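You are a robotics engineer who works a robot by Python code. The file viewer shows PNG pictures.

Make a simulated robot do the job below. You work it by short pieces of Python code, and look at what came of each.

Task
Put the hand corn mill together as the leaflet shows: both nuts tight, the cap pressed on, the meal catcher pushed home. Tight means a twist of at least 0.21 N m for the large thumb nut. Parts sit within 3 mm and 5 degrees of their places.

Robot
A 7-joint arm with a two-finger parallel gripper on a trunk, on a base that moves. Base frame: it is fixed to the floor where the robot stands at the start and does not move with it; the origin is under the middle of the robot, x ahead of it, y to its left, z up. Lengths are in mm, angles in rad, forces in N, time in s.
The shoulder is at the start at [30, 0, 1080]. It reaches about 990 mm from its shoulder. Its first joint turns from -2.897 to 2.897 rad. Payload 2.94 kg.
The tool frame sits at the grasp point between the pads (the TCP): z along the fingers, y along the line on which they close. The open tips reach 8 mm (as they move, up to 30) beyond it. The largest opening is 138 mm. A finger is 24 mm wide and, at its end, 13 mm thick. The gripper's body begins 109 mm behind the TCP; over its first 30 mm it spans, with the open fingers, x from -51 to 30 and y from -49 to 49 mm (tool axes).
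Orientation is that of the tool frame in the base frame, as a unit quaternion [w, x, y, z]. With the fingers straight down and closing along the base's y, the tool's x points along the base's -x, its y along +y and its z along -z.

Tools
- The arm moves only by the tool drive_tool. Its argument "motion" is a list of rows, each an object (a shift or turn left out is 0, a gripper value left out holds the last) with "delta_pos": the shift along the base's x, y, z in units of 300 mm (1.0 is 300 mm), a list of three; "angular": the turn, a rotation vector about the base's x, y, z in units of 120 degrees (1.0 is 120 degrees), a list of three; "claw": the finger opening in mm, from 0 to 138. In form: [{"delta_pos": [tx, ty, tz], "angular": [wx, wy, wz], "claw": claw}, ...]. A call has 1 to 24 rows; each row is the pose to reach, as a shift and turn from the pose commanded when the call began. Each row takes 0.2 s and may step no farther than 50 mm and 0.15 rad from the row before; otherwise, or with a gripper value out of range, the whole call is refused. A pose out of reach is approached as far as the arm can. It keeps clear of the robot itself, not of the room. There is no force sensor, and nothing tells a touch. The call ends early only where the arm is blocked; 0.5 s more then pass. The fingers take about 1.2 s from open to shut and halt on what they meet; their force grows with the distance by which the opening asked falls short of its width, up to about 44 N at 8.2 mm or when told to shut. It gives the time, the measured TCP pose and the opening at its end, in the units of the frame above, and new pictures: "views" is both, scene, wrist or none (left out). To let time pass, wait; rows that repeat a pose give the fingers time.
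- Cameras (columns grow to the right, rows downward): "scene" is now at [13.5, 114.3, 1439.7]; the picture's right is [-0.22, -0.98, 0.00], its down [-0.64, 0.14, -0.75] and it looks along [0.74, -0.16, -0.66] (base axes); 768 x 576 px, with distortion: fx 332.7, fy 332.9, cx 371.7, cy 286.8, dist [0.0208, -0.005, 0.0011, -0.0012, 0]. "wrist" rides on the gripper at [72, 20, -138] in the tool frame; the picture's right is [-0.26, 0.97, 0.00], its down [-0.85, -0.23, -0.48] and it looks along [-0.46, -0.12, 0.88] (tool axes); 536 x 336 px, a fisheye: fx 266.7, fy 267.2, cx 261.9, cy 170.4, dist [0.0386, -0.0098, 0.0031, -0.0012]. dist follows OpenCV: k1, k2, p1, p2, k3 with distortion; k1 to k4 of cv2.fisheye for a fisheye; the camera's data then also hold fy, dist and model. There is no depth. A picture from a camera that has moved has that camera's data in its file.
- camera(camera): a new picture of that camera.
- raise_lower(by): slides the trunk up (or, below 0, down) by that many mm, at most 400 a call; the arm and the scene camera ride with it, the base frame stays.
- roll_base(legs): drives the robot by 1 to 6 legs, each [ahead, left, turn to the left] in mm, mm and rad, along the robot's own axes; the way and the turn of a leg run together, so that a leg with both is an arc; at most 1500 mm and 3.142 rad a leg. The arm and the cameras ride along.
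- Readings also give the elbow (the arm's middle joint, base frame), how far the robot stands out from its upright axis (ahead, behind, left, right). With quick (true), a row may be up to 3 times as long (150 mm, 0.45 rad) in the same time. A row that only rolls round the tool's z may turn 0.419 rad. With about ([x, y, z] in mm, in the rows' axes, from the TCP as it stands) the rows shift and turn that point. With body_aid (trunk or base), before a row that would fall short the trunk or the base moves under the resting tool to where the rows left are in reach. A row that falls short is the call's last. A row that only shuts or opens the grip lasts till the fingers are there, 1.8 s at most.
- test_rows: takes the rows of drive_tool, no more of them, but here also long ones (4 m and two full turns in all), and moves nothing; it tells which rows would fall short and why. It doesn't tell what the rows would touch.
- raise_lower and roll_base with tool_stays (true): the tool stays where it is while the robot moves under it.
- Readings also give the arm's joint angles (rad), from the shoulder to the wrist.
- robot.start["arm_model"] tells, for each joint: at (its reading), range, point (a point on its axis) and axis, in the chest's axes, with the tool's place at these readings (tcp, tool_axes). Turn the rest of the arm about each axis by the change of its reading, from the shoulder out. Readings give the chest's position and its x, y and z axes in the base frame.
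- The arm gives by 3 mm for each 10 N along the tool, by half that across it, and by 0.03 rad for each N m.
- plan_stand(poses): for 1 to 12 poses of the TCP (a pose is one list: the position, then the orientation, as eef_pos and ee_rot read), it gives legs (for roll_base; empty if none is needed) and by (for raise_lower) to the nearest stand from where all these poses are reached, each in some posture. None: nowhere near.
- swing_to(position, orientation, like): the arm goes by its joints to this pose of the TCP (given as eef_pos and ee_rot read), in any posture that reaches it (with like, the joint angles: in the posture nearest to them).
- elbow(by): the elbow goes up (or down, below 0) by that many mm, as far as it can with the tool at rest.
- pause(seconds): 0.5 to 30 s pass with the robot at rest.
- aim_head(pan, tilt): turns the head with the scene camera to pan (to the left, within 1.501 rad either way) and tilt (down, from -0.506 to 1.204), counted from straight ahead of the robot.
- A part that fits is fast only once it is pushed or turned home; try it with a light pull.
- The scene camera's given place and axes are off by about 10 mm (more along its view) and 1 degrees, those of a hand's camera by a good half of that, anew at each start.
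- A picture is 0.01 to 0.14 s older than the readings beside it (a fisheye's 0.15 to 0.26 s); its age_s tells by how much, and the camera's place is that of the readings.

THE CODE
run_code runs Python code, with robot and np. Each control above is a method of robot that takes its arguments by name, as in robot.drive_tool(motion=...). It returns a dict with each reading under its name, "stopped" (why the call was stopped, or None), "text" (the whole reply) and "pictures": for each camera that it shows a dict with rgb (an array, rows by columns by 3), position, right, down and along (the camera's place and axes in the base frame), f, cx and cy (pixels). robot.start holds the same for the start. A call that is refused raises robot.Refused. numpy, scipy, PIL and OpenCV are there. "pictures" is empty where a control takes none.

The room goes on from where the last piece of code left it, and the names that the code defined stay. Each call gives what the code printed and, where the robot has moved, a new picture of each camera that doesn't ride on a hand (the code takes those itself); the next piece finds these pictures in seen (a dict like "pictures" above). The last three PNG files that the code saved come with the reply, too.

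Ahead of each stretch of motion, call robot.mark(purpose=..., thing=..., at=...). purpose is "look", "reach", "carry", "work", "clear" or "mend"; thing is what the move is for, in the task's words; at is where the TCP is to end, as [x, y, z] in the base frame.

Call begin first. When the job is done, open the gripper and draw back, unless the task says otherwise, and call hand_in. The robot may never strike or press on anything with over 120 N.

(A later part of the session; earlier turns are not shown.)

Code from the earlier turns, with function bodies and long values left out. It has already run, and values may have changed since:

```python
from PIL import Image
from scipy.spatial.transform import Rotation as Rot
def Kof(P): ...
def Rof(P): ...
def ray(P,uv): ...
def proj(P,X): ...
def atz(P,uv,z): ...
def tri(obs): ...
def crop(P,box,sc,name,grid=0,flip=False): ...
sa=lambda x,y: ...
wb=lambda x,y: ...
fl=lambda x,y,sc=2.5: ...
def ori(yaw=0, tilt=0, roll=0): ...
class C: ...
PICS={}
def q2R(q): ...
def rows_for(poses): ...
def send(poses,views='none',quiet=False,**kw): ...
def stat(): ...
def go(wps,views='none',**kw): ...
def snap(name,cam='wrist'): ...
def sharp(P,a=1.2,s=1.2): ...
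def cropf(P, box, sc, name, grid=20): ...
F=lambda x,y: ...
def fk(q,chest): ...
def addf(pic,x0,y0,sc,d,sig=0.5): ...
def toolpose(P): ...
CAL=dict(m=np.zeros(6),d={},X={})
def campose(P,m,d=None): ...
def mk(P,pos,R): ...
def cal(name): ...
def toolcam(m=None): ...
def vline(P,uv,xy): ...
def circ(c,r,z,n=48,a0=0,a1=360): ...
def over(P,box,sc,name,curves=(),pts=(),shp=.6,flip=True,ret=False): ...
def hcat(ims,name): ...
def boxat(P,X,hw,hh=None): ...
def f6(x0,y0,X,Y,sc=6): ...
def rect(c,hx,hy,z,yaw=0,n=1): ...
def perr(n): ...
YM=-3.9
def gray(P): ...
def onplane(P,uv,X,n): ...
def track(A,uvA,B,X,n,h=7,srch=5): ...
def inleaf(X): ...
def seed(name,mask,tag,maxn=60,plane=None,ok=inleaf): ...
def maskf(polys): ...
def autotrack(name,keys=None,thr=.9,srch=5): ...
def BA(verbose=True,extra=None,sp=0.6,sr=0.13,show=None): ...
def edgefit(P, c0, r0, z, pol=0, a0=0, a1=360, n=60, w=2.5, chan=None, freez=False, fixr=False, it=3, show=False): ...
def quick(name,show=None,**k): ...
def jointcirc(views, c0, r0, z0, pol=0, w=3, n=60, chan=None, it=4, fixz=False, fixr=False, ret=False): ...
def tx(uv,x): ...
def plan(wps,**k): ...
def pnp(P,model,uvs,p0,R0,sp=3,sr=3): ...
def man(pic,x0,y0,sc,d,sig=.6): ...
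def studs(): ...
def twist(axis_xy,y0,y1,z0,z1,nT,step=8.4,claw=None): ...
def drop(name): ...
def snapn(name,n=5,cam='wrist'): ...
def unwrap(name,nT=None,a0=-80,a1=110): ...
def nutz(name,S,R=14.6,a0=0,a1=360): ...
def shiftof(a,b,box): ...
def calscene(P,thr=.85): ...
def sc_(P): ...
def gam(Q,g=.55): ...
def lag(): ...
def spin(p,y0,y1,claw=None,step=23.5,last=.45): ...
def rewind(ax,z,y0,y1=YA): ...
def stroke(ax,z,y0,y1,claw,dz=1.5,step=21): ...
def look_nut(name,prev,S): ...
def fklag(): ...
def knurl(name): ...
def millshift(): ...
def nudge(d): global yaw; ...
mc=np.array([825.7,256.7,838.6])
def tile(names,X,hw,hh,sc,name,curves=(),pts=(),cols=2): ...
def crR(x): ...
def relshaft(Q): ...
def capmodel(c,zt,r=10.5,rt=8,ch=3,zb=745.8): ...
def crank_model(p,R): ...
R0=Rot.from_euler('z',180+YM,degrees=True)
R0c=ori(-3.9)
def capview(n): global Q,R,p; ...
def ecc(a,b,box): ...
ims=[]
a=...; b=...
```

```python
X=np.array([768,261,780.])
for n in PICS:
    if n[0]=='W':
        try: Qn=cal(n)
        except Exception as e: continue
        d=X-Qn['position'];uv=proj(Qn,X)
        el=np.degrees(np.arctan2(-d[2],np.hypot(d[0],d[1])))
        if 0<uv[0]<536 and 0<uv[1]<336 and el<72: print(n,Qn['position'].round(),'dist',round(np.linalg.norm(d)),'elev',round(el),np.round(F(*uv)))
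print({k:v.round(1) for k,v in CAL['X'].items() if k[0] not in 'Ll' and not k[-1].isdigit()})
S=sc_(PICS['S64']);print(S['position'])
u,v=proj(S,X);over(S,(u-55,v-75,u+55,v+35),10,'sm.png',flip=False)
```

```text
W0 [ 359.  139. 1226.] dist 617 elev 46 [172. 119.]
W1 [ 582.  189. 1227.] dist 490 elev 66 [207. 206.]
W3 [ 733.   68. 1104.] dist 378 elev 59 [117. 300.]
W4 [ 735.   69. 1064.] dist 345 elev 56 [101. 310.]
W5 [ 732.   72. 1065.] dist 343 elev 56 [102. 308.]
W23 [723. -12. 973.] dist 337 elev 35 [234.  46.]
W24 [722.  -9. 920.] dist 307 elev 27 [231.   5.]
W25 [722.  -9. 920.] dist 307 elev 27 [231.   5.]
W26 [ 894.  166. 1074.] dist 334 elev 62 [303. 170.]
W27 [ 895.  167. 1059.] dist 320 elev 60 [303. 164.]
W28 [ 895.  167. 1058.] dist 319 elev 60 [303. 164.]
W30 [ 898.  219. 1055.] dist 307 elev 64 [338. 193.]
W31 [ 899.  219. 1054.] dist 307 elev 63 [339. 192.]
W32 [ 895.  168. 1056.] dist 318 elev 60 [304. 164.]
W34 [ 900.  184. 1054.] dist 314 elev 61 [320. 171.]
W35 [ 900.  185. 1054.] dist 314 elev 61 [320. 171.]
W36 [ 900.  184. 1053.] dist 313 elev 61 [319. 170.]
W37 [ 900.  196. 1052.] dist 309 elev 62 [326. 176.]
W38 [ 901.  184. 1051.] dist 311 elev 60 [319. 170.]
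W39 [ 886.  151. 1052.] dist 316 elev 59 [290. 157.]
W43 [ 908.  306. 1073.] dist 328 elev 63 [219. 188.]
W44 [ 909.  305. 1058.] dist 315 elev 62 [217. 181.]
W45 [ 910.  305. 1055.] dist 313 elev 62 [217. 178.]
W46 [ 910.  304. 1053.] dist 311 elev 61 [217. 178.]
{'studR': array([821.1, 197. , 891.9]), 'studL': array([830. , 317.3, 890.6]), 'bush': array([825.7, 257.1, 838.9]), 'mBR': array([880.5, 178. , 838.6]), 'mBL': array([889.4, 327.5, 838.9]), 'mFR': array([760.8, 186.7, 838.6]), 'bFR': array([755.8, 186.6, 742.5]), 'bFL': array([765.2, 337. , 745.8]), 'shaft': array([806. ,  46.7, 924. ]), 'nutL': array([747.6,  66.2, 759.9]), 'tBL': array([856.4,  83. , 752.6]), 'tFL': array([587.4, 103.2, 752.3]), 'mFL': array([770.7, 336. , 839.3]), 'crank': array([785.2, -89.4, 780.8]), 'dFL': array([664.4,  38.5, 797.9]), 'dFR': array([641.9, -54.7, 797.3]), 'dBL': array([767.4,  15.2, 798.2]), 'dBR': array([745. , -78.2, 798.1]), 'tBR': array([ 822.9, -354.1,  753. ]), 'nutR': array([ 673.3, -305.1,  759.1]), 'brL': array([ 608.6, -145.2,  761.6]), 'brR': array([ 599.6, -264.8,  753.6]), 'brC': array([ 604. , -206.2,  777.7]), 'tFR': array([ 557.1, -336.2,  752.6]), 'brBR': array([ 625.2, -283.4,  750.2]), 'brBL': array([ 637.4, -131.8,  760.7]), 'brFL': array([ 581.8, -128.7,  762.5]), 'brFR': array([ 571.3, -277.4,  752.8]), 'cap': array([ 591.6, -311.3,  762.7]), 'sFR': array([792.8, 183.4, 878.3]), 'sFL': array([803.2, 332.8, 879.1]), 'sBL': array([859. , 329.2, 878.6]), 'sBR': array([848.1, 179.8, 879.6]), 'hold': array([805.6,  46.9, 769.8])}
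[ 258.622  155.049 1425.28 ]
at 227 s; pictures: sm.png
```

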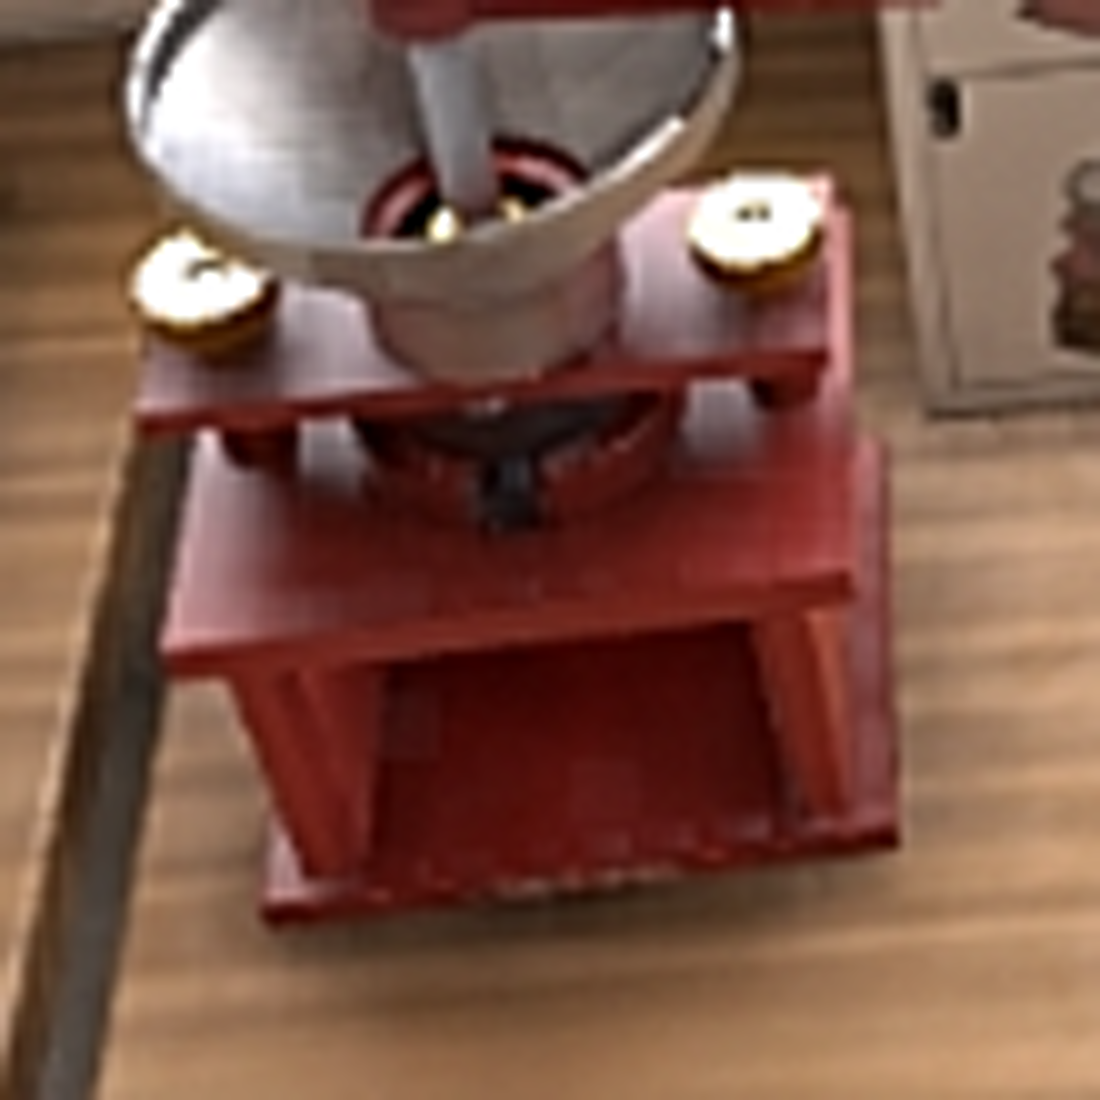

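```python
def bright(im,g=1.7): return (np.clip(im.astype(np.float32)/255*g,0,1)**.8*255).astype(np.uint8)
ims=[];bx={}
for n,hw,sc in (('W0',45,9),('W1',50,8),('W3',58,7),('W23',58,7)):
    Qn=cal(n);b=[int(v) for v in boxat(Qn,[775,261,785],hw)];b[0]=max(b[0],0);b[1]=max(b[1],0);bx[n]=b
    im=bright(over(Qn,b,sc,'',ret=True),1.4);im=np.pad(im,((0,max(0,820-im.shape[0])),(0,max(0,820-im.shape[1])),(0,0)))[:820,:820];ims.append(im)
Image.fromarray(np.vstack([np.hstack(ims[:2]),np.hstack(ims[2:])])).save('op.png');print(bx)
ims=[]
for n,hw,sc in (('W1',50,8),('W65',50,8),('W73',50,8),('W2',50,8)):
    Qn=cal(n);b=[int(v) for v in boxat(Qn,[700,-18,775],hw)];b[0]=max(b[0],0);b[1]=max(b[1],0);bx['d'+n]=b
    try: im=over(Qn,b,sc,'',ret=True)
    except Exception: im=np.zeros((800,800,3),np.uint8)
    im=np.pad(im,((0,max(0,800-im.shape[0])),(0,max(0,800-im.shape[1])),(0,0)))[:800,:800];ims.append(im)
Image.fromarray(np.vstack([np.hstack(ims[:2]),np.hstack(ims[2:])])).save('dr.png');print(bx)
X=np.array([700,-18,775.])
for n in PICS:
    if n[0]=='W':
        try: Qn=cal(n)
        except Exception as e: continue
        d=X-Qn['position'];uv=proj(Qn,X)
        el=np.degrees(np.arctan2(-d[2],np.hypot(d[0],d[1])))
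        if 20<uv[0]<516 and 20<uv[1]<316 and np.linalg.norm(d)<420: print(n,Qn['position'].round(),'dist',round(np.linalg.norm(d)),'elev',round(el),np.round(F(*uv)))
```

```text
{'W0': [126, 70, 216, 160], 'W1': [155, 151, 255, 251], 'W3': [56, 236, 172, 352], 'W23': [180, 0, 296, 99]}
{'W0': [126, 70, 216, 160], 'W1': [155, 151, 255, 251], 'W3': [56, 236, 172, 352], 'W23': [180, 0, 296, 99], 'dW1': [313, 153, 413, 253], 'dW65': [390, 208, 490, 308], 'dW73': [406, 202, 506, 302], 'dW2': [259, 362, 359, 462]}
W3 [ 733.   68. 1104.] dist 342 elev 74 [348. 305.]
W4 [ 735.   69. 1064.] dist 304 elev 72 [360. 300.]
W5 [ 732.   72. 1065.] dist 305 elev 72 [361. 297.]
W14 [ 751.  284. 1052.] dist 413 elev 42 [500. 233.]
W15 [ 751.  281. 1036.] dist 400 elev 41 [507. 229.]
W16 [ 752.  281. 1027.] dist 395 elev 40 [512. 228.]
W17 [ 530. -183.  999.] dist 325 elev 43 [ 83. 177.]
W18 [ 528. -189.  931.] dist 288 elev 33 [ 50. 150.]
W22 [ 750.  283. 1051.] dist 411 elev 42 [498. 233.]
W26 [ 894.  166. 1074.] dist 401 elev 48 [ 94. 201.]
W27 [ 895.  167. 1059.] dist 391 elev 47 [ 87. 197.]
W28 [ 895.  167. 1058.] dist 390 elev 46 [ 86. 196.]
W29 [ 744.  222. 1056.] dist 372 elev 49 [469. 250.]
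W30 [ 898.  219. 1055.] dist 417 elev 42 [153. 107.]
W31 [ 899.  219. 1054.] dist 417 elev 42 [153. 106.]
W32 [ 895.  168. 1056.] dist 389 elev 46 [ 86. 197.]
W33 [ 745.  223. 1054.] dist 372 elev 49 [471. 249.]
W34 [ 900.  184. 1054.] dist 398 elev 45 [105. 158.]
W35 [ 900.  185. 1054.] dist 399 elev 44 [105. 157.]
W36 [ 900.  184. 1053.] dist 398 elev 44 [105. 156.]
W37 [ 900.  196. 1052.] dist 404 elev 43 [118. 137.]
W38 [ 901.  184. 1051.] dist 397 elev 44 [104. 155.]
W39 [ 886.  151. 1052.] dist 374 elev 48 [ 74. 236.]
W49 [ 664. -163. 1009.] dist 278 elev 57 [113. 302.]
W50 [ 663. -164.  957.] dist 236 elev 50 [ 75. 295.]
W51 [ 663. -164.  956.] dist 235 elev 50 [ 75. 295.]
W54 [763. -92. 981.] dist 228 elev 65 [153. 183.]
W55 [ 762. -103.  940.] dist 195 elev 57 [129. 154.]
W56 [ 762. -103.  940.] dist 195 elev 57 [129. 154.]
at 227 s; pictures: op.png, dr.png
```

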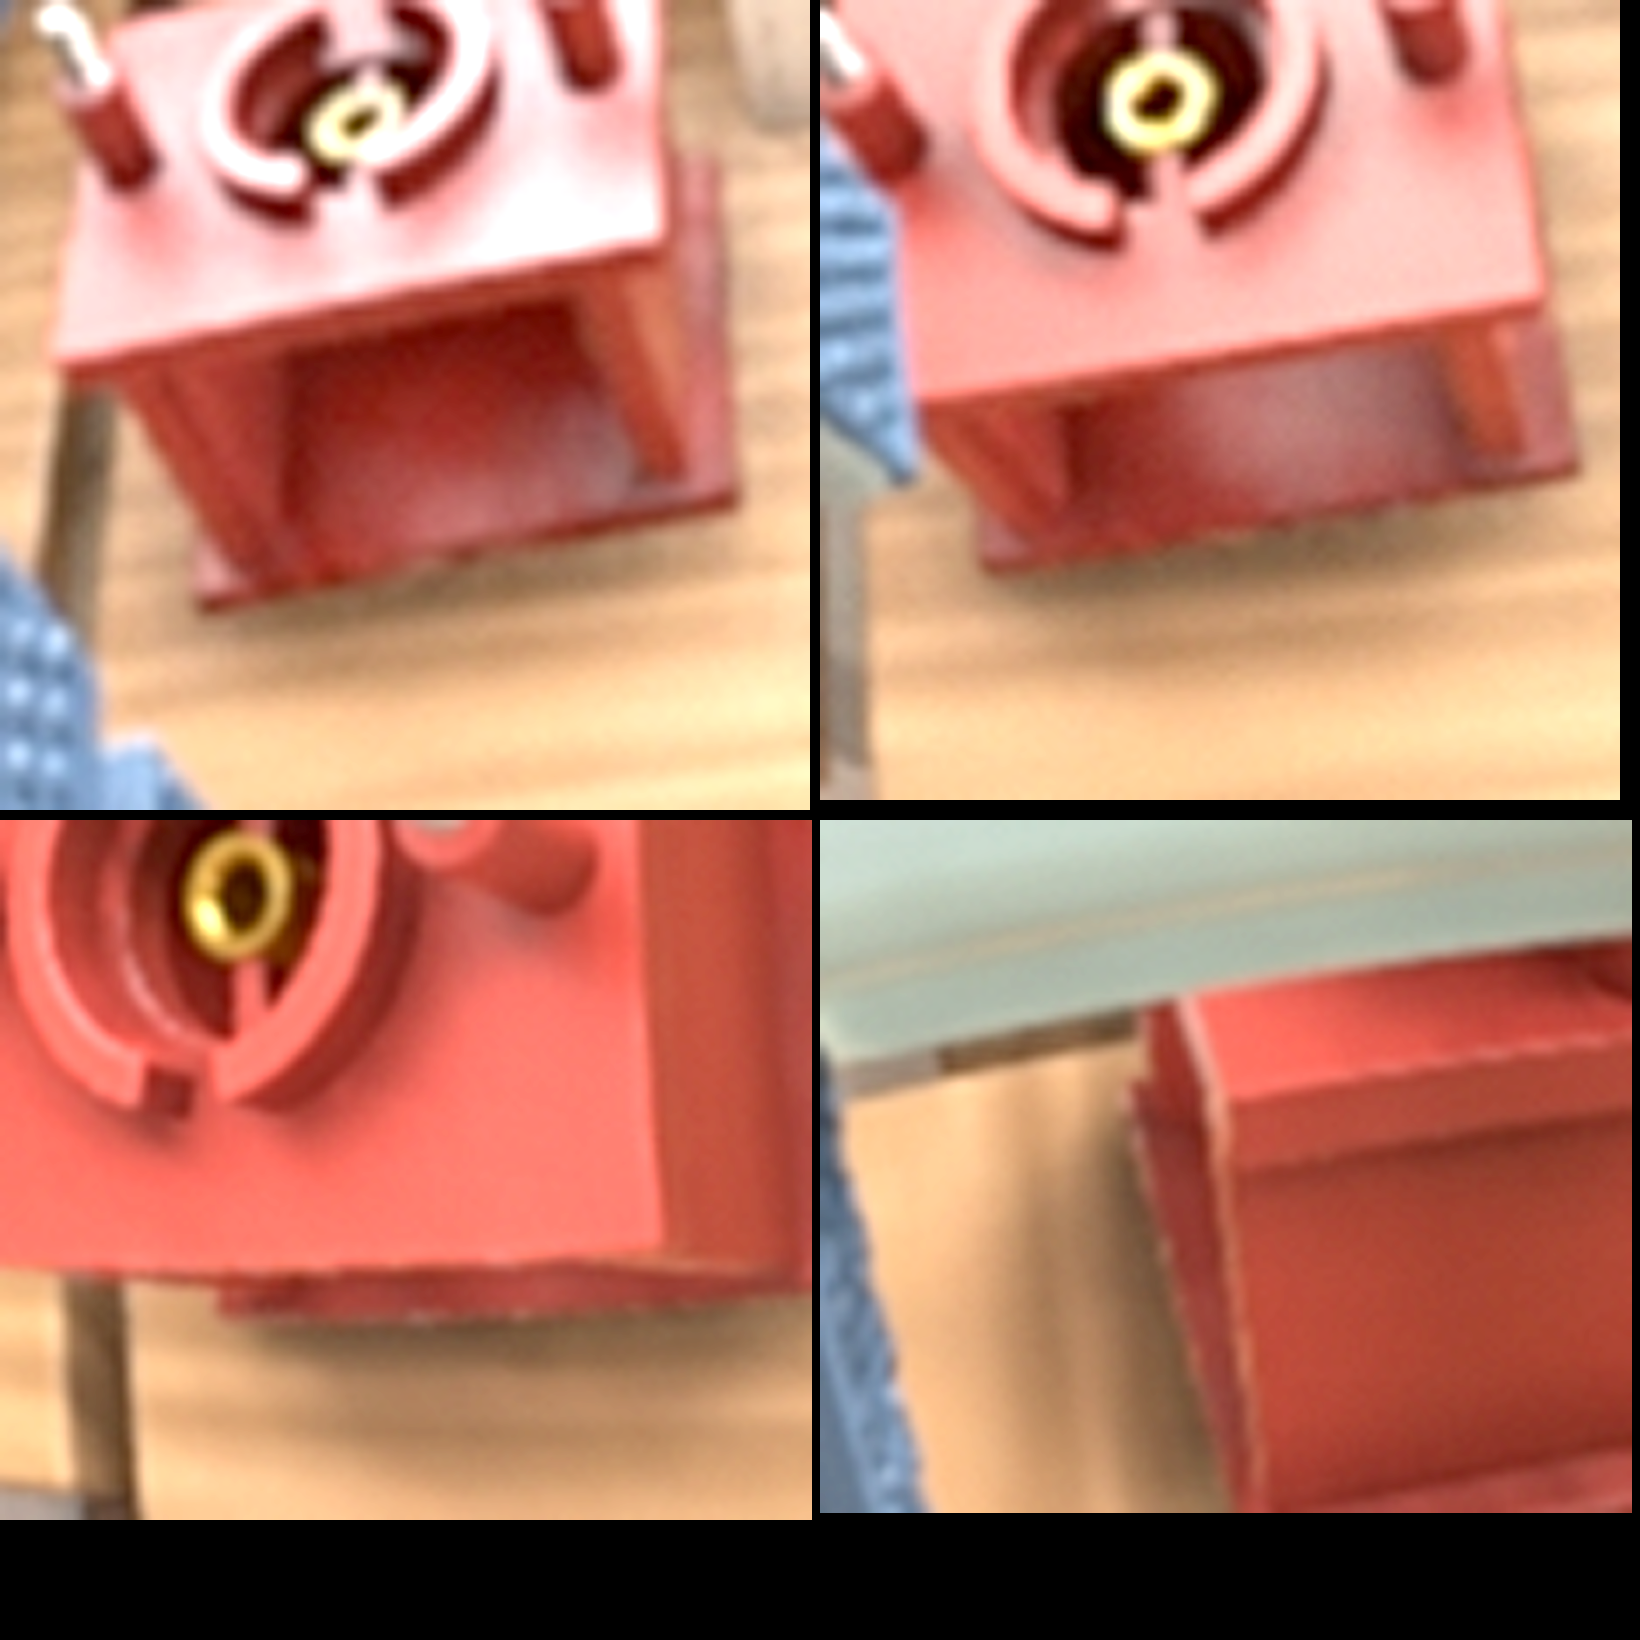

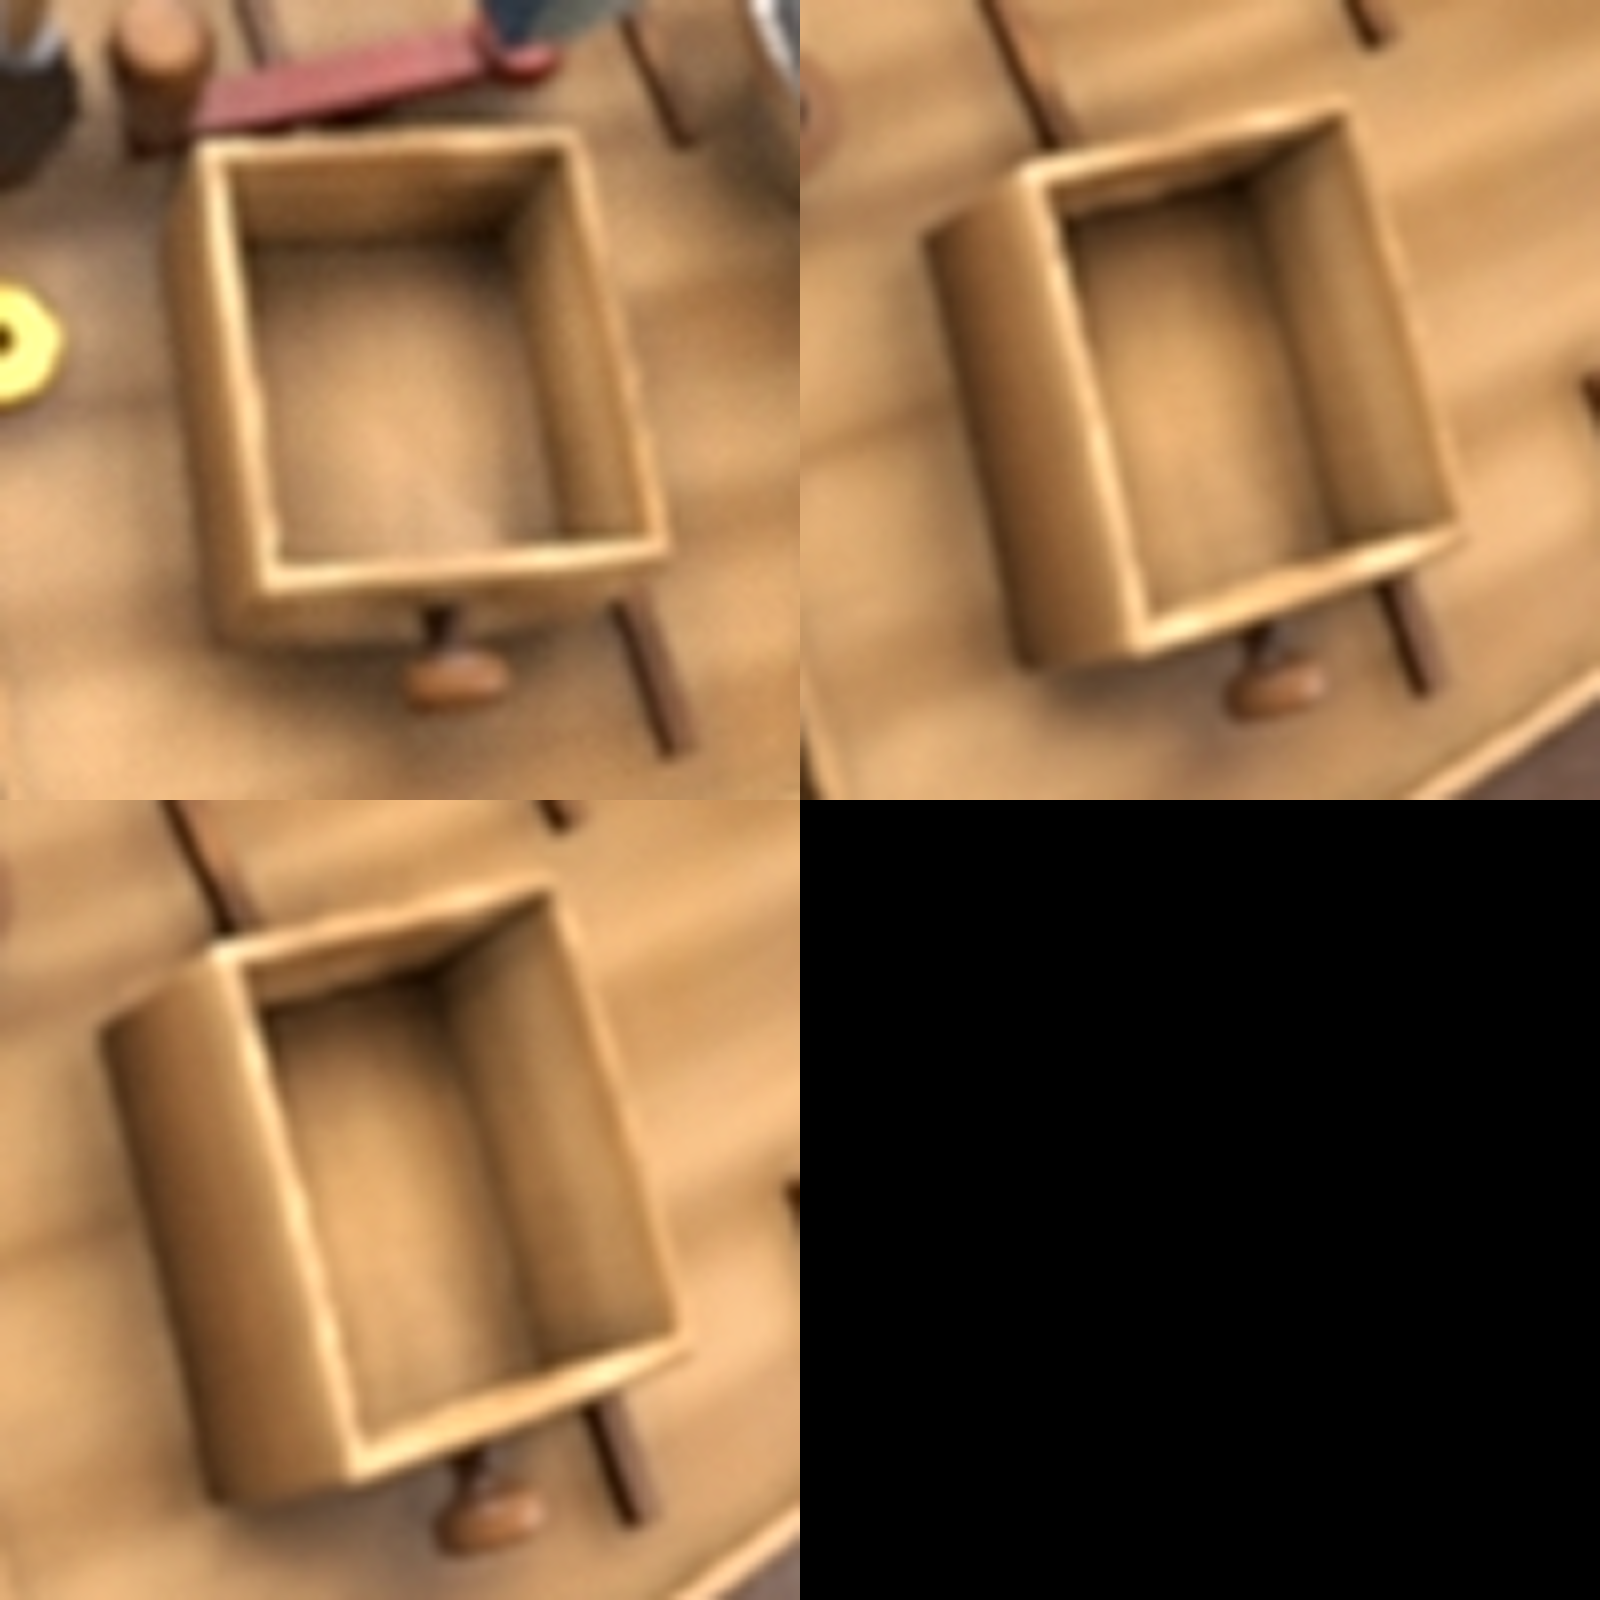

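```python
RM=Rot.from_euler('z',YM,degrees=True);M0=np.array([mc[0],mc[1],0.])
toM=lambda X:RM.inv().apply(np.array(X)-M0);frM=lambda X:RM.apply(np.array(X,float))+M0
print({k:toM(CAL['X'][k]).round(1) for k in ('mFR','mFL','mBR','mBL','bFR','bFL')})
u,v=proj(S,[768,261,780.]);x0,y0=int(u-55),int(v-75)
s2=lambda X,Y:(x0+(X+.5)/10-.5,y0+(Y+.5)/10-.5)
for nm,XY,z in (('topFL',(163,650),838.6),('topFR',(852,570),838.6),('bTL',(262,905),749),('bBL',(268,928),741.5),('bTR',(897,825),749),('bBR',(897,847),741.5),('wLo',(305,880),749),('wLi',(365,873),749),('wLback',(385,680),749),('wRi',(805,818),749),('wRo',(848,815),749),('wRb',(750,628),749)):
    print(nm,toM(atz(S,s2(*XY),z)).round(1))
Q0=cal('W0');Q1=cal('W1')
for nm,XY,z in (('topFL',(55,362),838.6),('topFR',(664,240),838.6),('bTL',(195,598),749),('bTR',(738,490),749),('wLo',(232,568),749),('wLi',(280,535),749),('wLback',(290,360),749),('wRi',(645,480),749),('wRo',(687,476),749)):
    print('W0',nm,toM(atz(Q0,f6(126,70,*XY,9),z)).round(1))
for nm,XY,z in (('topFR',(1545-820,295),838.6),('bTL',(980-820,568),749),('bTR',(1580-820,462),749),('wLo',(1020-820,540),749),('wLi',(1070-820,500),749),('wLback',(1070-820,410),749),('wRi',(1480-820,458),749),('wRo',(1522-820,452),749)):
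    print('W1',nm,toM(atz(Q1,f6(155,151,*XY,8),z)).round(1))
def millmodel(zf=749,wi=50.5,wo=65,xf=-57,xi=-45,wc=57):
    cs=[rect((0,0),60,75,838.6,n=8),rect((0,0),60,75,828.6,n=8),rect((0,0),65,75,zf,n=8),rect((0,0),65,75,741.5,n=8)]
    for s in (1,-1):
        cs.append(np.array([[50,s*wi,zf],[xi,s*wi,zf],[xf,s*wc,zf],[xf,s*wo,zf],[xf,s*wo,828],[xf,s*wc,828],[xf,s*wc,zf],[xi,s*wi,zf],[xi,s*wi,828]]))
    return [frM(c) for c in cs]
a=over(S,(x0,y0+40,x0+110,y0+100),9,'',curves=millmodel(),flip=False,ret=True)
b=over(Q0,(126,90,216,145),11,'',curves=millmodel(),ret=True)
c=over(cal('W23'),(200,0,330,125),8,'',curves=millmodel(),ret=True)
l=np.vstack([bright(a,1.3),bright(b,1.3)]);hcat([l,c[:,:980]],'op2.png')
```

```text
{'mFR': array([-60. , -74.3, 838.6]), 'mFL': array([-60.2,  75.4, 839.3]), 'mBR': array([ 60. , -74.8, 838.6]), 'mBL': array([ 58.8,  75. , 838.9]), 'bFR': array([-65. , -74.7, 742.5]), 'bFL': array([-65.8,  76. , 745.8])}
topFL [-58.9  75.5 838.6]
topFR [-59.3 -74.5 838.6]
bTL [-64.3  74.6 749. ]
bBL [-65.6  74.8 741.5]
bTR [-64.5 -74.3 749. ]
bBR [-65.5 -73.5 741.5]
wLo [-58.7  65.4 749. ]
wLi [-58.9  51.5 749. ]
wLback [ -0.9  52.  749. ]
wRi [-59.1 -52.3 749. ]
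wRo [-59.8 -62.6 749. ]
wRb [  1.8 -38.5 749. ]
W0 topFL [-59.4  74.8 838.6]
W0 topFR [-61.6 -75.3 838.6]
W0 bTL [-65.2  73.7 749. ]
W0 bTR [-64.4 -74.6 749. ]
W0 wLo [-57.7  63.5 749. ]
W0 wLi [-50.   50.2 749. ]
W0 wLback [ 12.4  51.  749. ]
W0 wRi [-55.5 -50.4 749. ]
W0 wRo [-56.7 -61.5 749. ]
W1 topFR [-60.5 -74.8 838.6]
W1 bTL [-65.7  73.9 749. ]
W1 bTR [-63.9 -74.3 749. ]
W1 wLo [-60.1  63.3 749. ]
W1 wLi [-51.9  49.9 749. ]
W1 wLback [-28.5  48.4 749. ]
W1 wRi [-58.5 -51.  749. ]
W1 wRo [-58.9 -61.1 749. ]
at 227 s; pictures: op2.png
```

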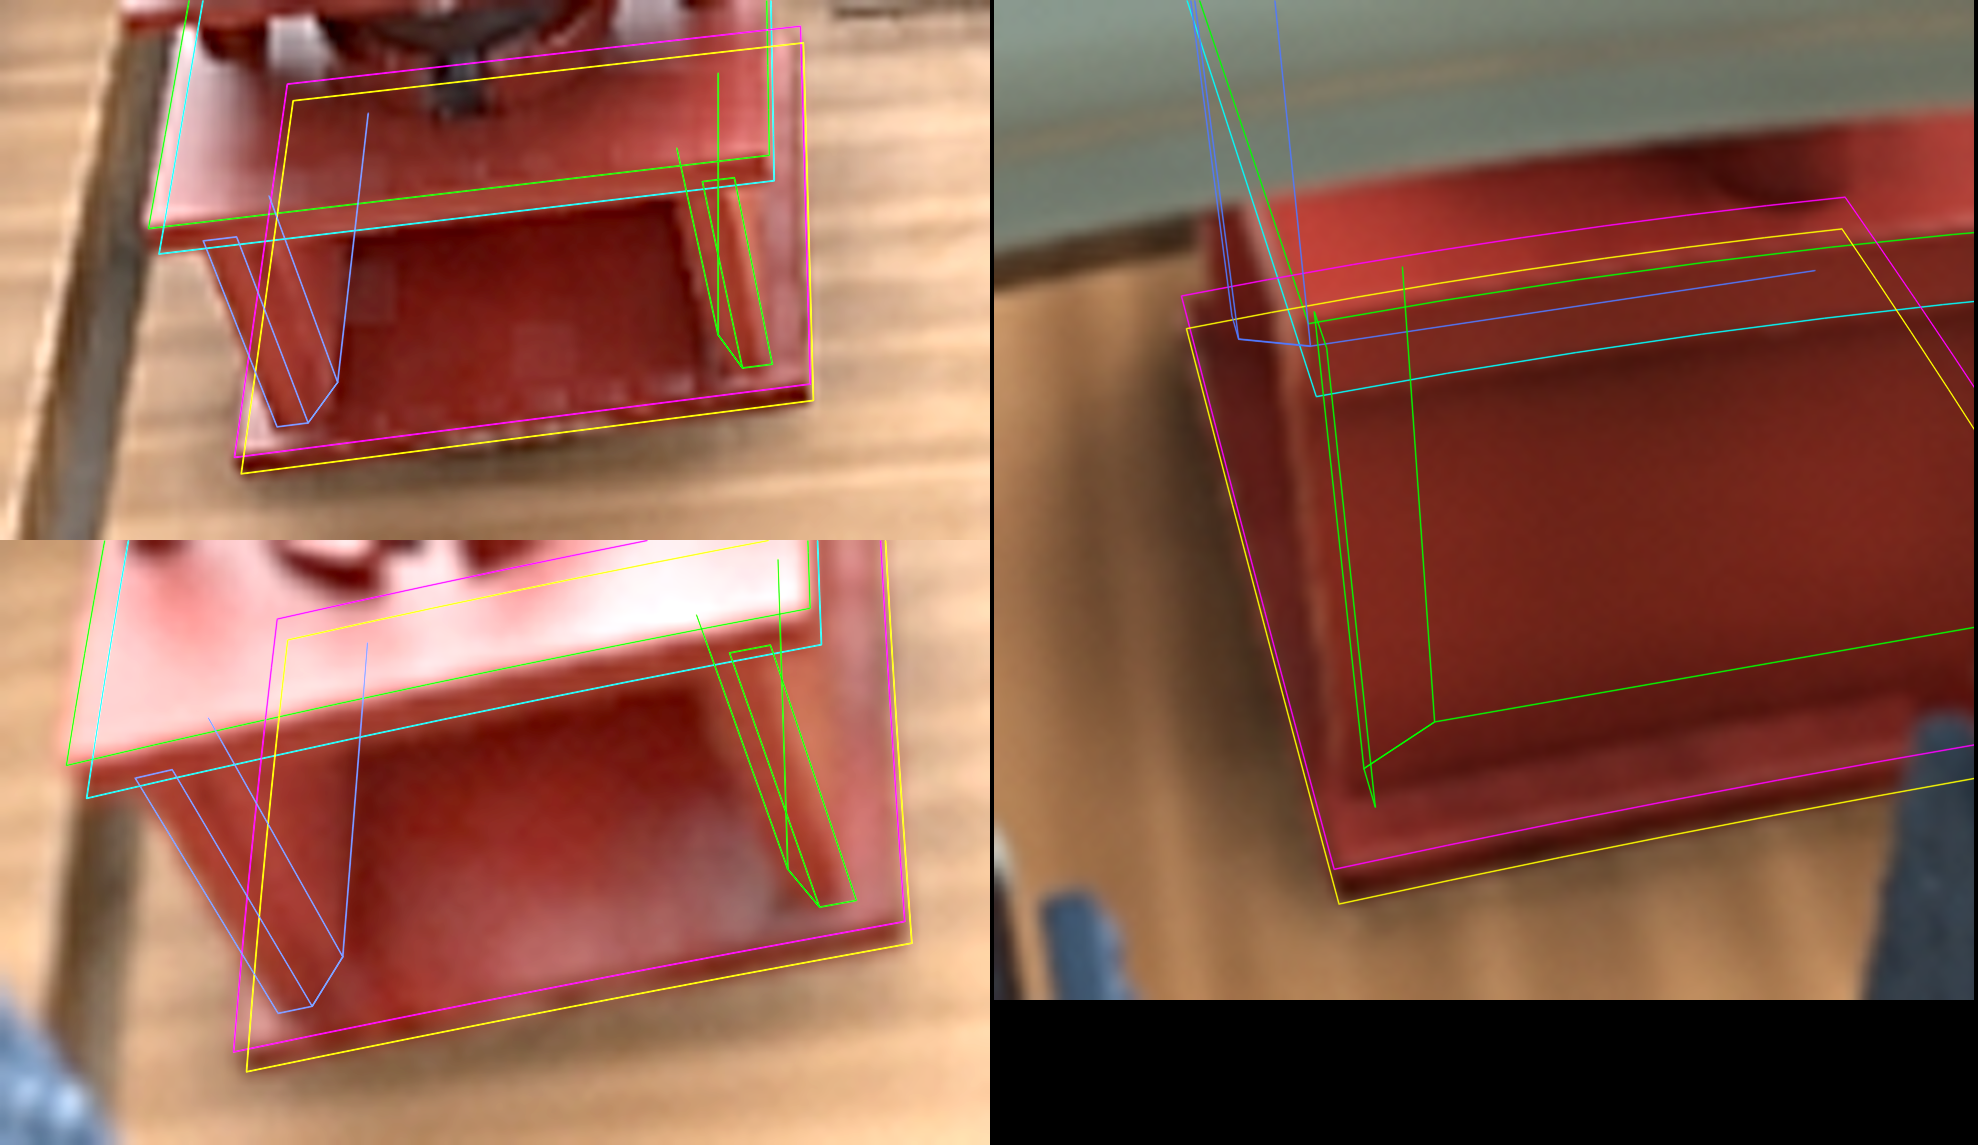

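```python
def millmodel(zf=749.5,wi=51,wo=63,xf=-60):
    cs=[rect((0,0),60,75,838.6,n=8),rect((0,0),60,75,828.6,n=8),rect((0,0),65,75,zf,n=8),rect((0,0),65,75,741.5,n=8)]
    for s in (1,-1):
        cs.append(dens([[48,s*wi,zf],[xf,s*wi,zf],[xf,s*wo,zf],[xf,s*wo,828.6],[xf,s*wi,828.6],[xf,s*wi,zf]]))
    return [frM(c) for c in cs]
def dens(p,n=6):
    p=np.array(p,float);t=np.linspace(0,len(p)-1,(len(p)-1)*n+1);return np.c_[[np.interp(t,range(len(p)),p[:,i]) for i in range(3)]].T
def drawer_model(p,R,L=106,W=96,H=52,t=4,kx=-25,kr=12,kz=26):
    # origin: middle of the front face's lower edge
    cs=[rect((L/2,0),L/2,W/2,H,n=8),rect((L/2,0),L/2-t,W/2-t,H,n=8),rect((L/2,0),L/2,W/2,0,n=8)]
    a=np.linspace(0,2*np.pi,30)
    for x in (kx,kx+10): cs.append(np.c_[np.full(30,x),kr*np.cos(a),kz+kr*np.sin(a)])
    return [R.apply(c)+p for c in cs]
Xd=CAL['X'];dp=np.r_[(Xd['dFL']+Xd['dFR'])[:2]/2,745.8]
ax=((Xd['dBL']+Xd['dBR'])-(Xd['dFL']+Xd['dFR']))[:2]/2;ay=((Xd['dBL']+Xd['dFL'])-(Xd['dBR']+Xd['dFR']))[:2]/2
print(dp,np.linalg.norm(ax),np.linalg.norm(ay),np.degrees(np.arctan2(ax[1],ax[0])),np.degrees(np.arctan2(-ay[0],ay[1])))
dyaw=-13.0;dR=Rot.from_euler('z',dyaw,degrees=True)
print(tile(['W55','W50','W73','W18','W36','W4'],[700,-18,775],80,80,4,'dr2.png',curves=drawer_model(dp,dR),cols=3))
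```

```text
[653.178  -8.082 745.8  ] 105.65281978204086 95.95565215423844 -12.811290833358546 -13.528090437650448
{'W55': [49, 74], 'W50': [0, 215], 'W73': [376, 172], 'W18': [0, 69], 'W36': [24, 75], 'W4': [279, 220]}
at 227 s; pictures: dr2.png
```

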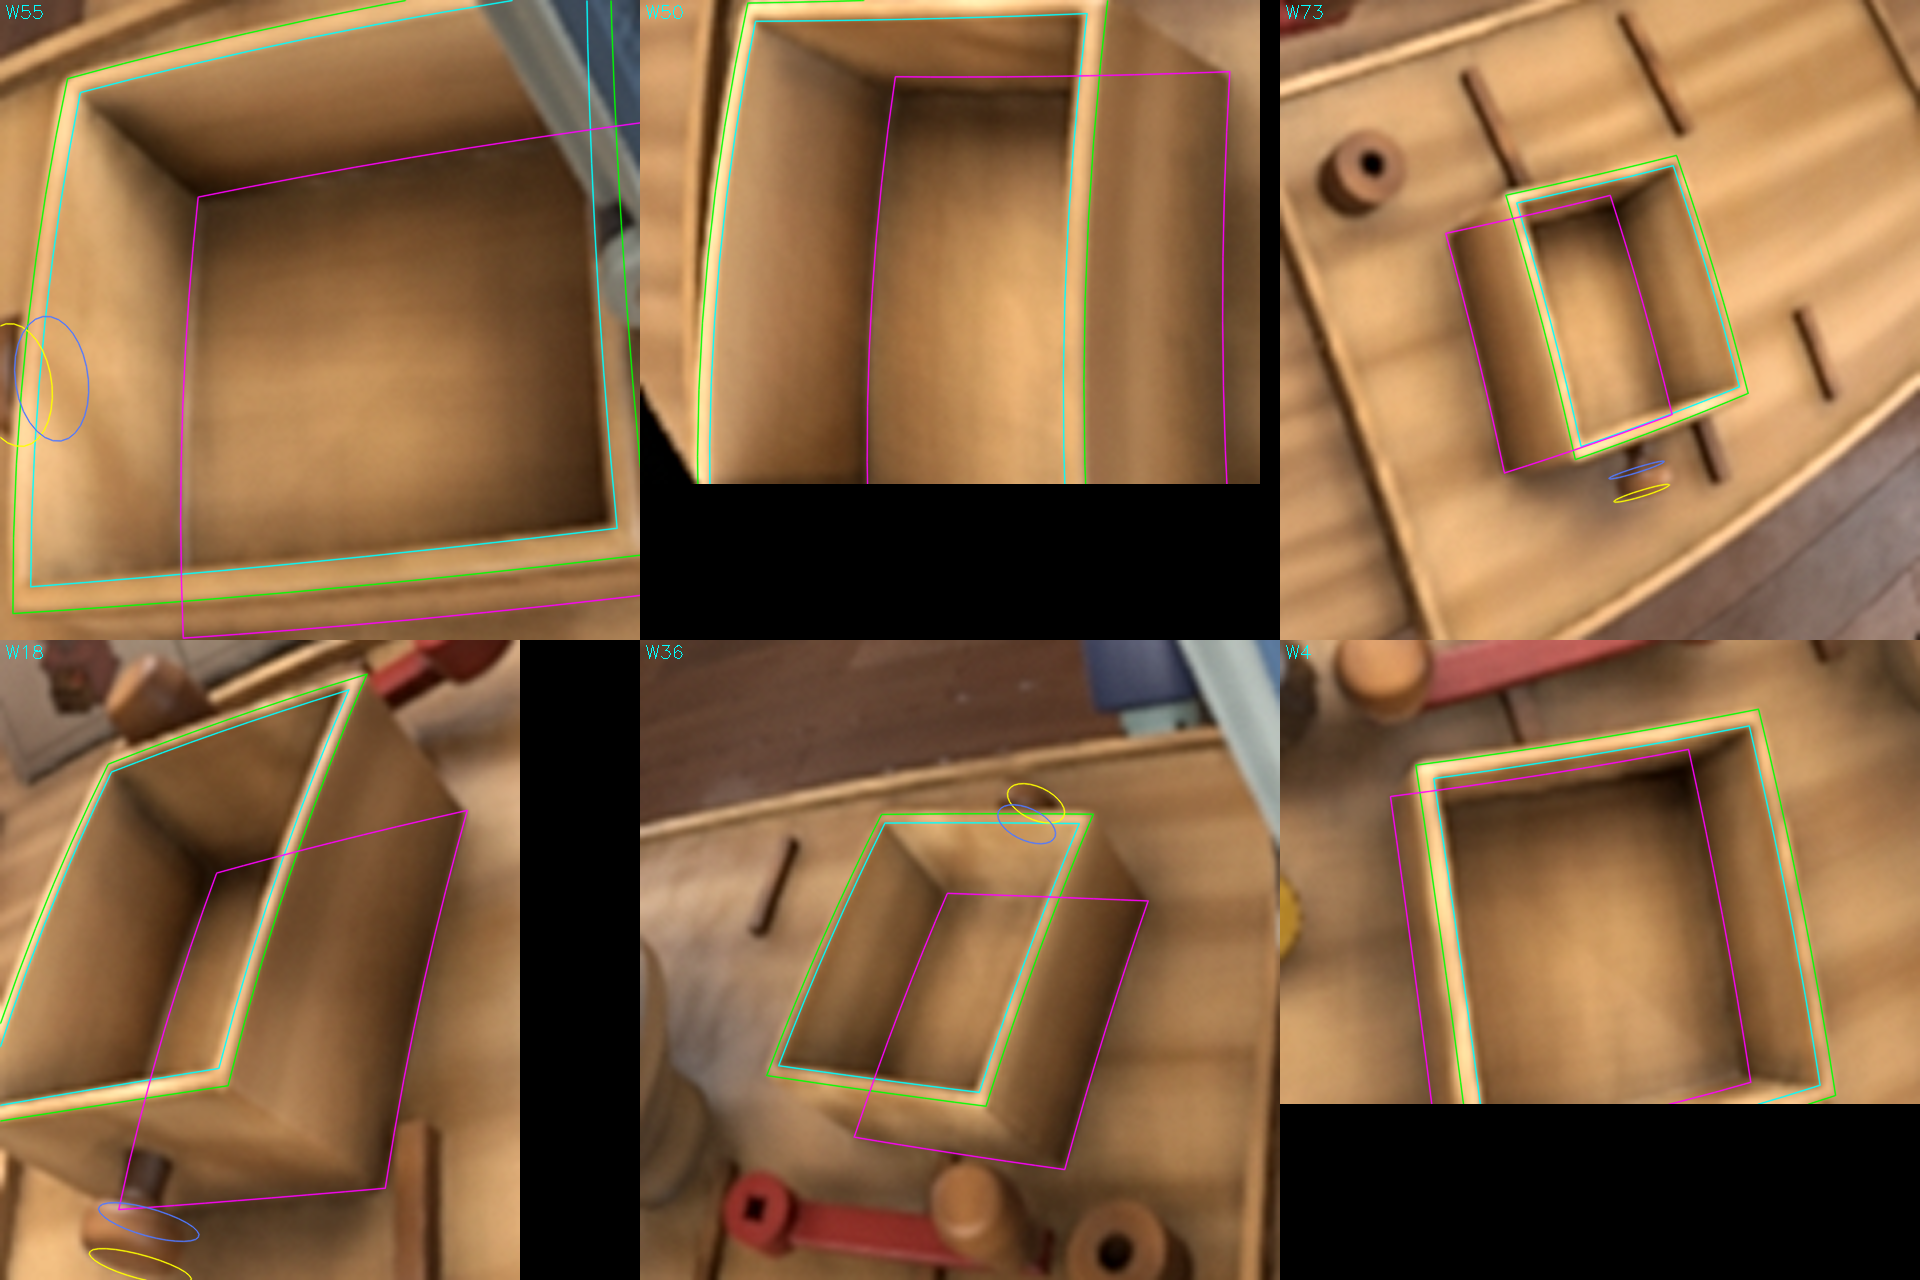

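```python
robot.mark(purpose='clear',thing='cap',at=[822,257,1058])
pp=np.array([825.6,256.9,1020.5])
ps=[(np.array([826.6,257,1014]),R0c,None),(pp,R0c,None),(pp,R0c,36),(pp+[0,0,18],R0c,None),(pp+[-2,0,36],R0c,None),(pp+[-3.5,0,37.5],R0c,None)]
r=send(ps)
Q=quick('W74');p,R=Q['tool']
cm=[circ((825.9,256.7),6.8,1002),circ((825.9,256.7),10.2,997.9),circ((825.9,256.7),10.2,982.2),circ((825.9,256.7),12.5,981)]
a=over(Q,(220,140,330,260),7,'',curves=cm,ret=True)
b=over(Q,(280,130,420,250),7,'',curves=crank_model(np.array([825.9,256.7,980.8]),R0),ret=True)
hcat([a,b],'w74.png')
```

```text
t 228.4 cmd [ 822.1  256.9 1058. ] meas-cmd [-0.5 -0.8  1.5] rot err(deg) [-0.225  0.122  0.116] grip 36.4 q [-0.513, 0.703, -0.323, 0.998, 0.204, 1.471, 0.309] chestz 1080.4
tracked 63 W74 tool [ 822.   256.4 1059.7] true-cmd [-0.1 -0.5  1.7] rot [-0.17  0.12  0.01]
at 228 s; pictures: scene, w74.png
```

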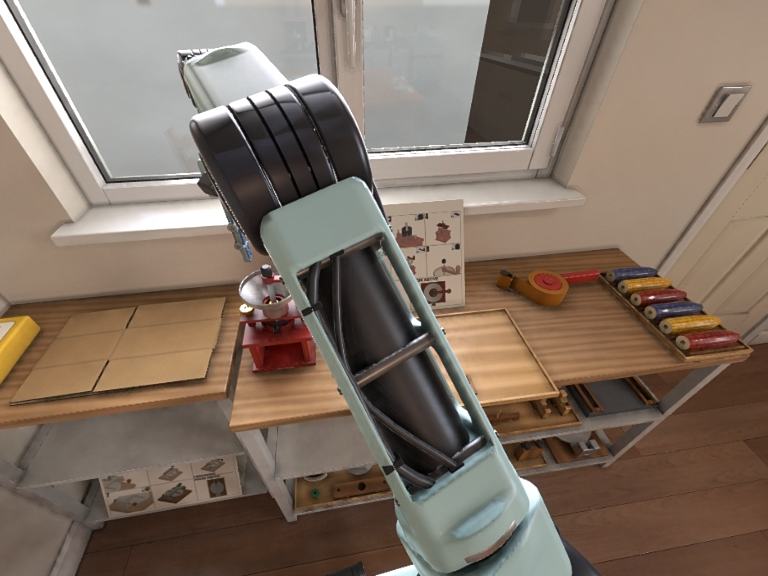

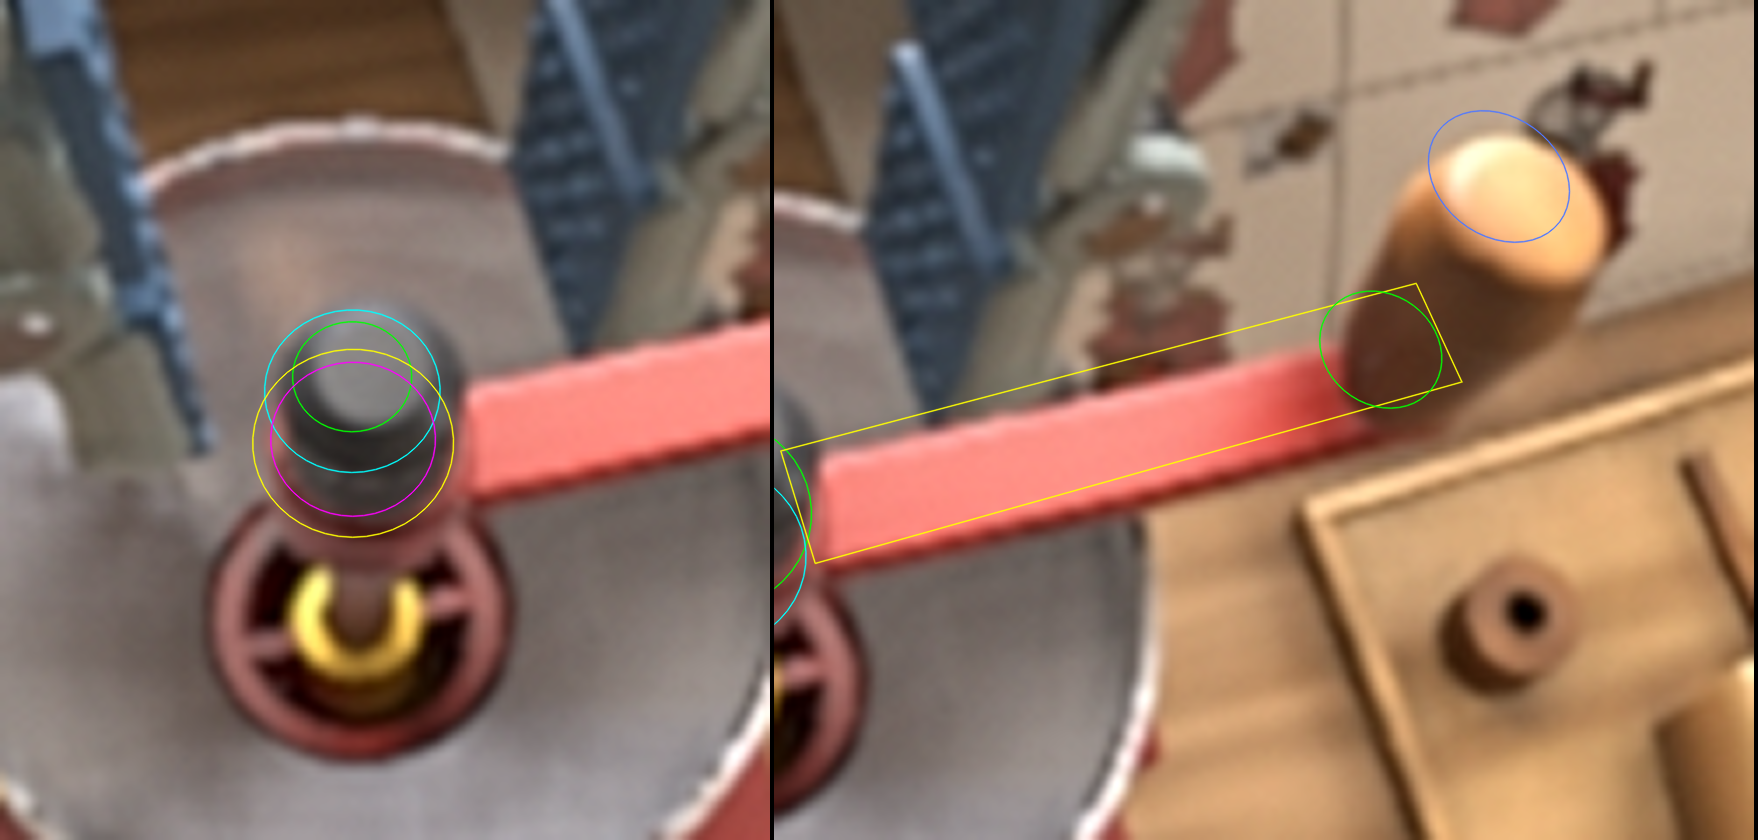

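```python
TILT=30
Rg=ori(dyaw,TILT);zt=Rg.apply([0,0,1])
pg=dR.apply([14.5,0,41.2])+dp
pre=pg-60*zt
print(pg,pre,zt)
wps=[((745,235,1065),ori(-5,5),45),((630,60,950),ori(-11,24),110),(pre-25*zt,Rg,120),(pre-1.5*zt,Rg,120)]
ps=plan(wps);ps.append((pre,Rg,120))
print(len(ps))
for p_,R_,c in ps: print(np.round(p_),c if c is None else round(c))
# test the whole rest of the job
Ri=ori(YM,TILT)
offs=dR.inv().apply(pg-dp)
def tcp_for(xf,zb,y=0): return frM(np.array([xf,y,zb])+offs)
test=ps[-1:]+[(pg,Rg,120),(pg+[0,0,30],Rg,120),(tcp_for(-185,775),Ri,120),(tcp_for(-185,753),Ri,120),(tcp_for(-100,750),Ri,120),(tcp_for(-145,750),Ri,120),(tcp_for(-100,750),Ri,120)]
print(robot.test_rows(motion=rows_for(ps))['text'][:500])
print(robot.test_rows(motion=rows_for(ps[3::4]+test))['text'][:800])
print([t[0].round() for t in test])
```

```text
[667.306 -11.344 787.   ] [638.075  -4.595 838.962] [ 0.487 -0.112 -0.866]
13
[ 801.  251. 1060.] 36
[ 762.  239. 1063.] 43
[ 732.  215. 1052.] 52
[ 713.  186. 1033.] 63
[ 693.  156. 1013.] 74
[674. 127. 994.] 85
[654.  97. 974.] 96
[636.  68. 953.] 107
[629.  42. 923.] 113
[627.  19. 890.] 120
[629.  -2. 856.] 120
[637.  -4. 840.] 120
[638.  -5. 839.] 120
would fall short: row 10, 11, 12, 13 (row 10: joint 4 at its end (1 is at the shoulder); short by 21.0 mm and 0.035 rad; the last pose is in reach with the trunk moved by -100.0 mm; with body_aid the robot looks for a place from which the rows are in reach)
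would fall short: row 3, 4 (row 3: joint 4 at its end (1 is at the shoulder); short by 53.0 mm and 0.052 rad; another posture of the arm reaches the last pose; with body_aid the robot looks for a place from which the rows are in reach)
[array([638.,  -5., 839.]), array([667., -11., 787.]), array([667., -11., 817.]), array([656., 268., 816.]), array([656., 268., 794.]), array([740., 263., 791.]), array([696., 266., 791.]), array([740., 263., 791.])]
at 228 s; pictures: scene
```

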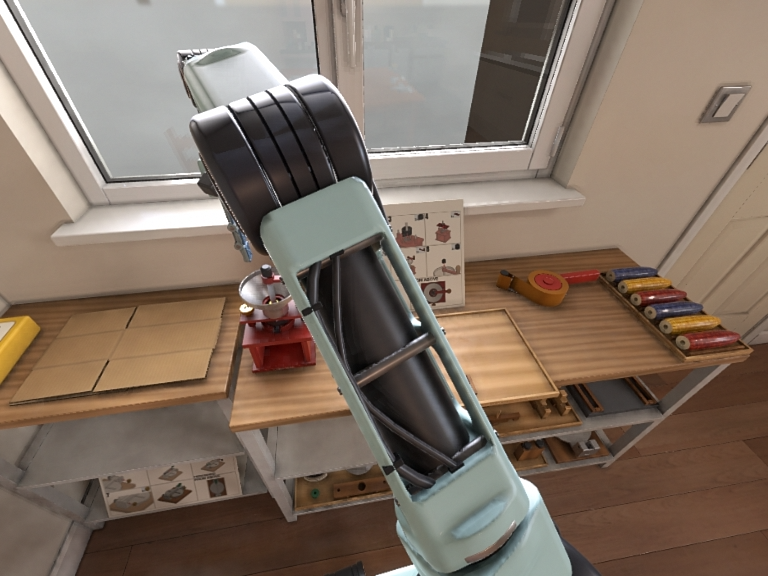

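```python
am=robot.start['arm_model']
print(am if len(str(am))<2500 else str(am)[:2500])
for TILT in (18,22,25,28):
    Rg=ori(dyaw,TILT);zt=Rg.apply([0,0,1]);t=np.radians(TILT)
    offs=np.array([23-21*np.sin(t),0,23+21*np.cos(t)])
    pg=dR.apply(offs)+dp;pre=pg+[0,0,55]-dR.apply([5,0,0])
    wps=[((750,235,1065),ori(-5,3),45),((680,70,960),ori(-11,TILT*.8),110),(pre+[0,3,25],Rg,120),(pre,Rg,120),(pg,Rg,120)]
    ps=plan(wps);Ri=ori(YM,TILT)
    rest=[(pg+[0,0,30],Rg,120),((pg+tcp_for(-185,775))/2+[0,0,15],ori(-8,TILT),120),(tcp_for(-185,775),Ri,120),(tcp_for(-185,753),Ri,120),(tcp_for(-100,750),Ri,120)]
    print(TILT,len(ps),robot.test_rows(motion=rows_for(ps+rest))['text'][:300])
```

```text
{'at': [-0.37123, 0.12706, -0.09687, 1.75039, 0.01309, 1.26467, 0.27122], 'range': [[-2.86234, 2.86234], [-1.46608, 2.05949], [-2.56563, 2.56563], [0.03491, 2.56563], [-2.86234, 2.86234], [-2.00713, 2.00713], [-3.00197, 3.00197]], 'point': [[30.0, 0.0, -140.0], [30.0, 0.0, 0.0], [42.8, 5.0, 107.1], [105.2, 25.7, 352.8], [217.9, 57.5, 351.6], [436.5, 118.4, 279.9], [436.5, 118.4, 209.9]], 'axis': [[0.0, 0.0, -1.0], [-0.3628, 0.9319, 0.0], [0.1181, 0.046, 0.9919], [-0.2717, 0.9623, -0.0122], [0.9186, 0.2556, -0.3013], [-0.2679, 0.9634, 0.0003], [0.0, 0.0003, -1.0]], 'slides': [False, False, False, False, False, False, False], 'tcp': [436.5, 118.4, 7.9], 'tool_axes': [[-1.0, -0.0001, 0.0], [-0.0001, 1.0, 0.0003], [0.0, 0.0003, -1.0]]}
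18 13 every row is in reach
22 13 every row is in reach
25 13 every row is in reach
28 13 every row is in reach
at 228 s; pictures: scene
```

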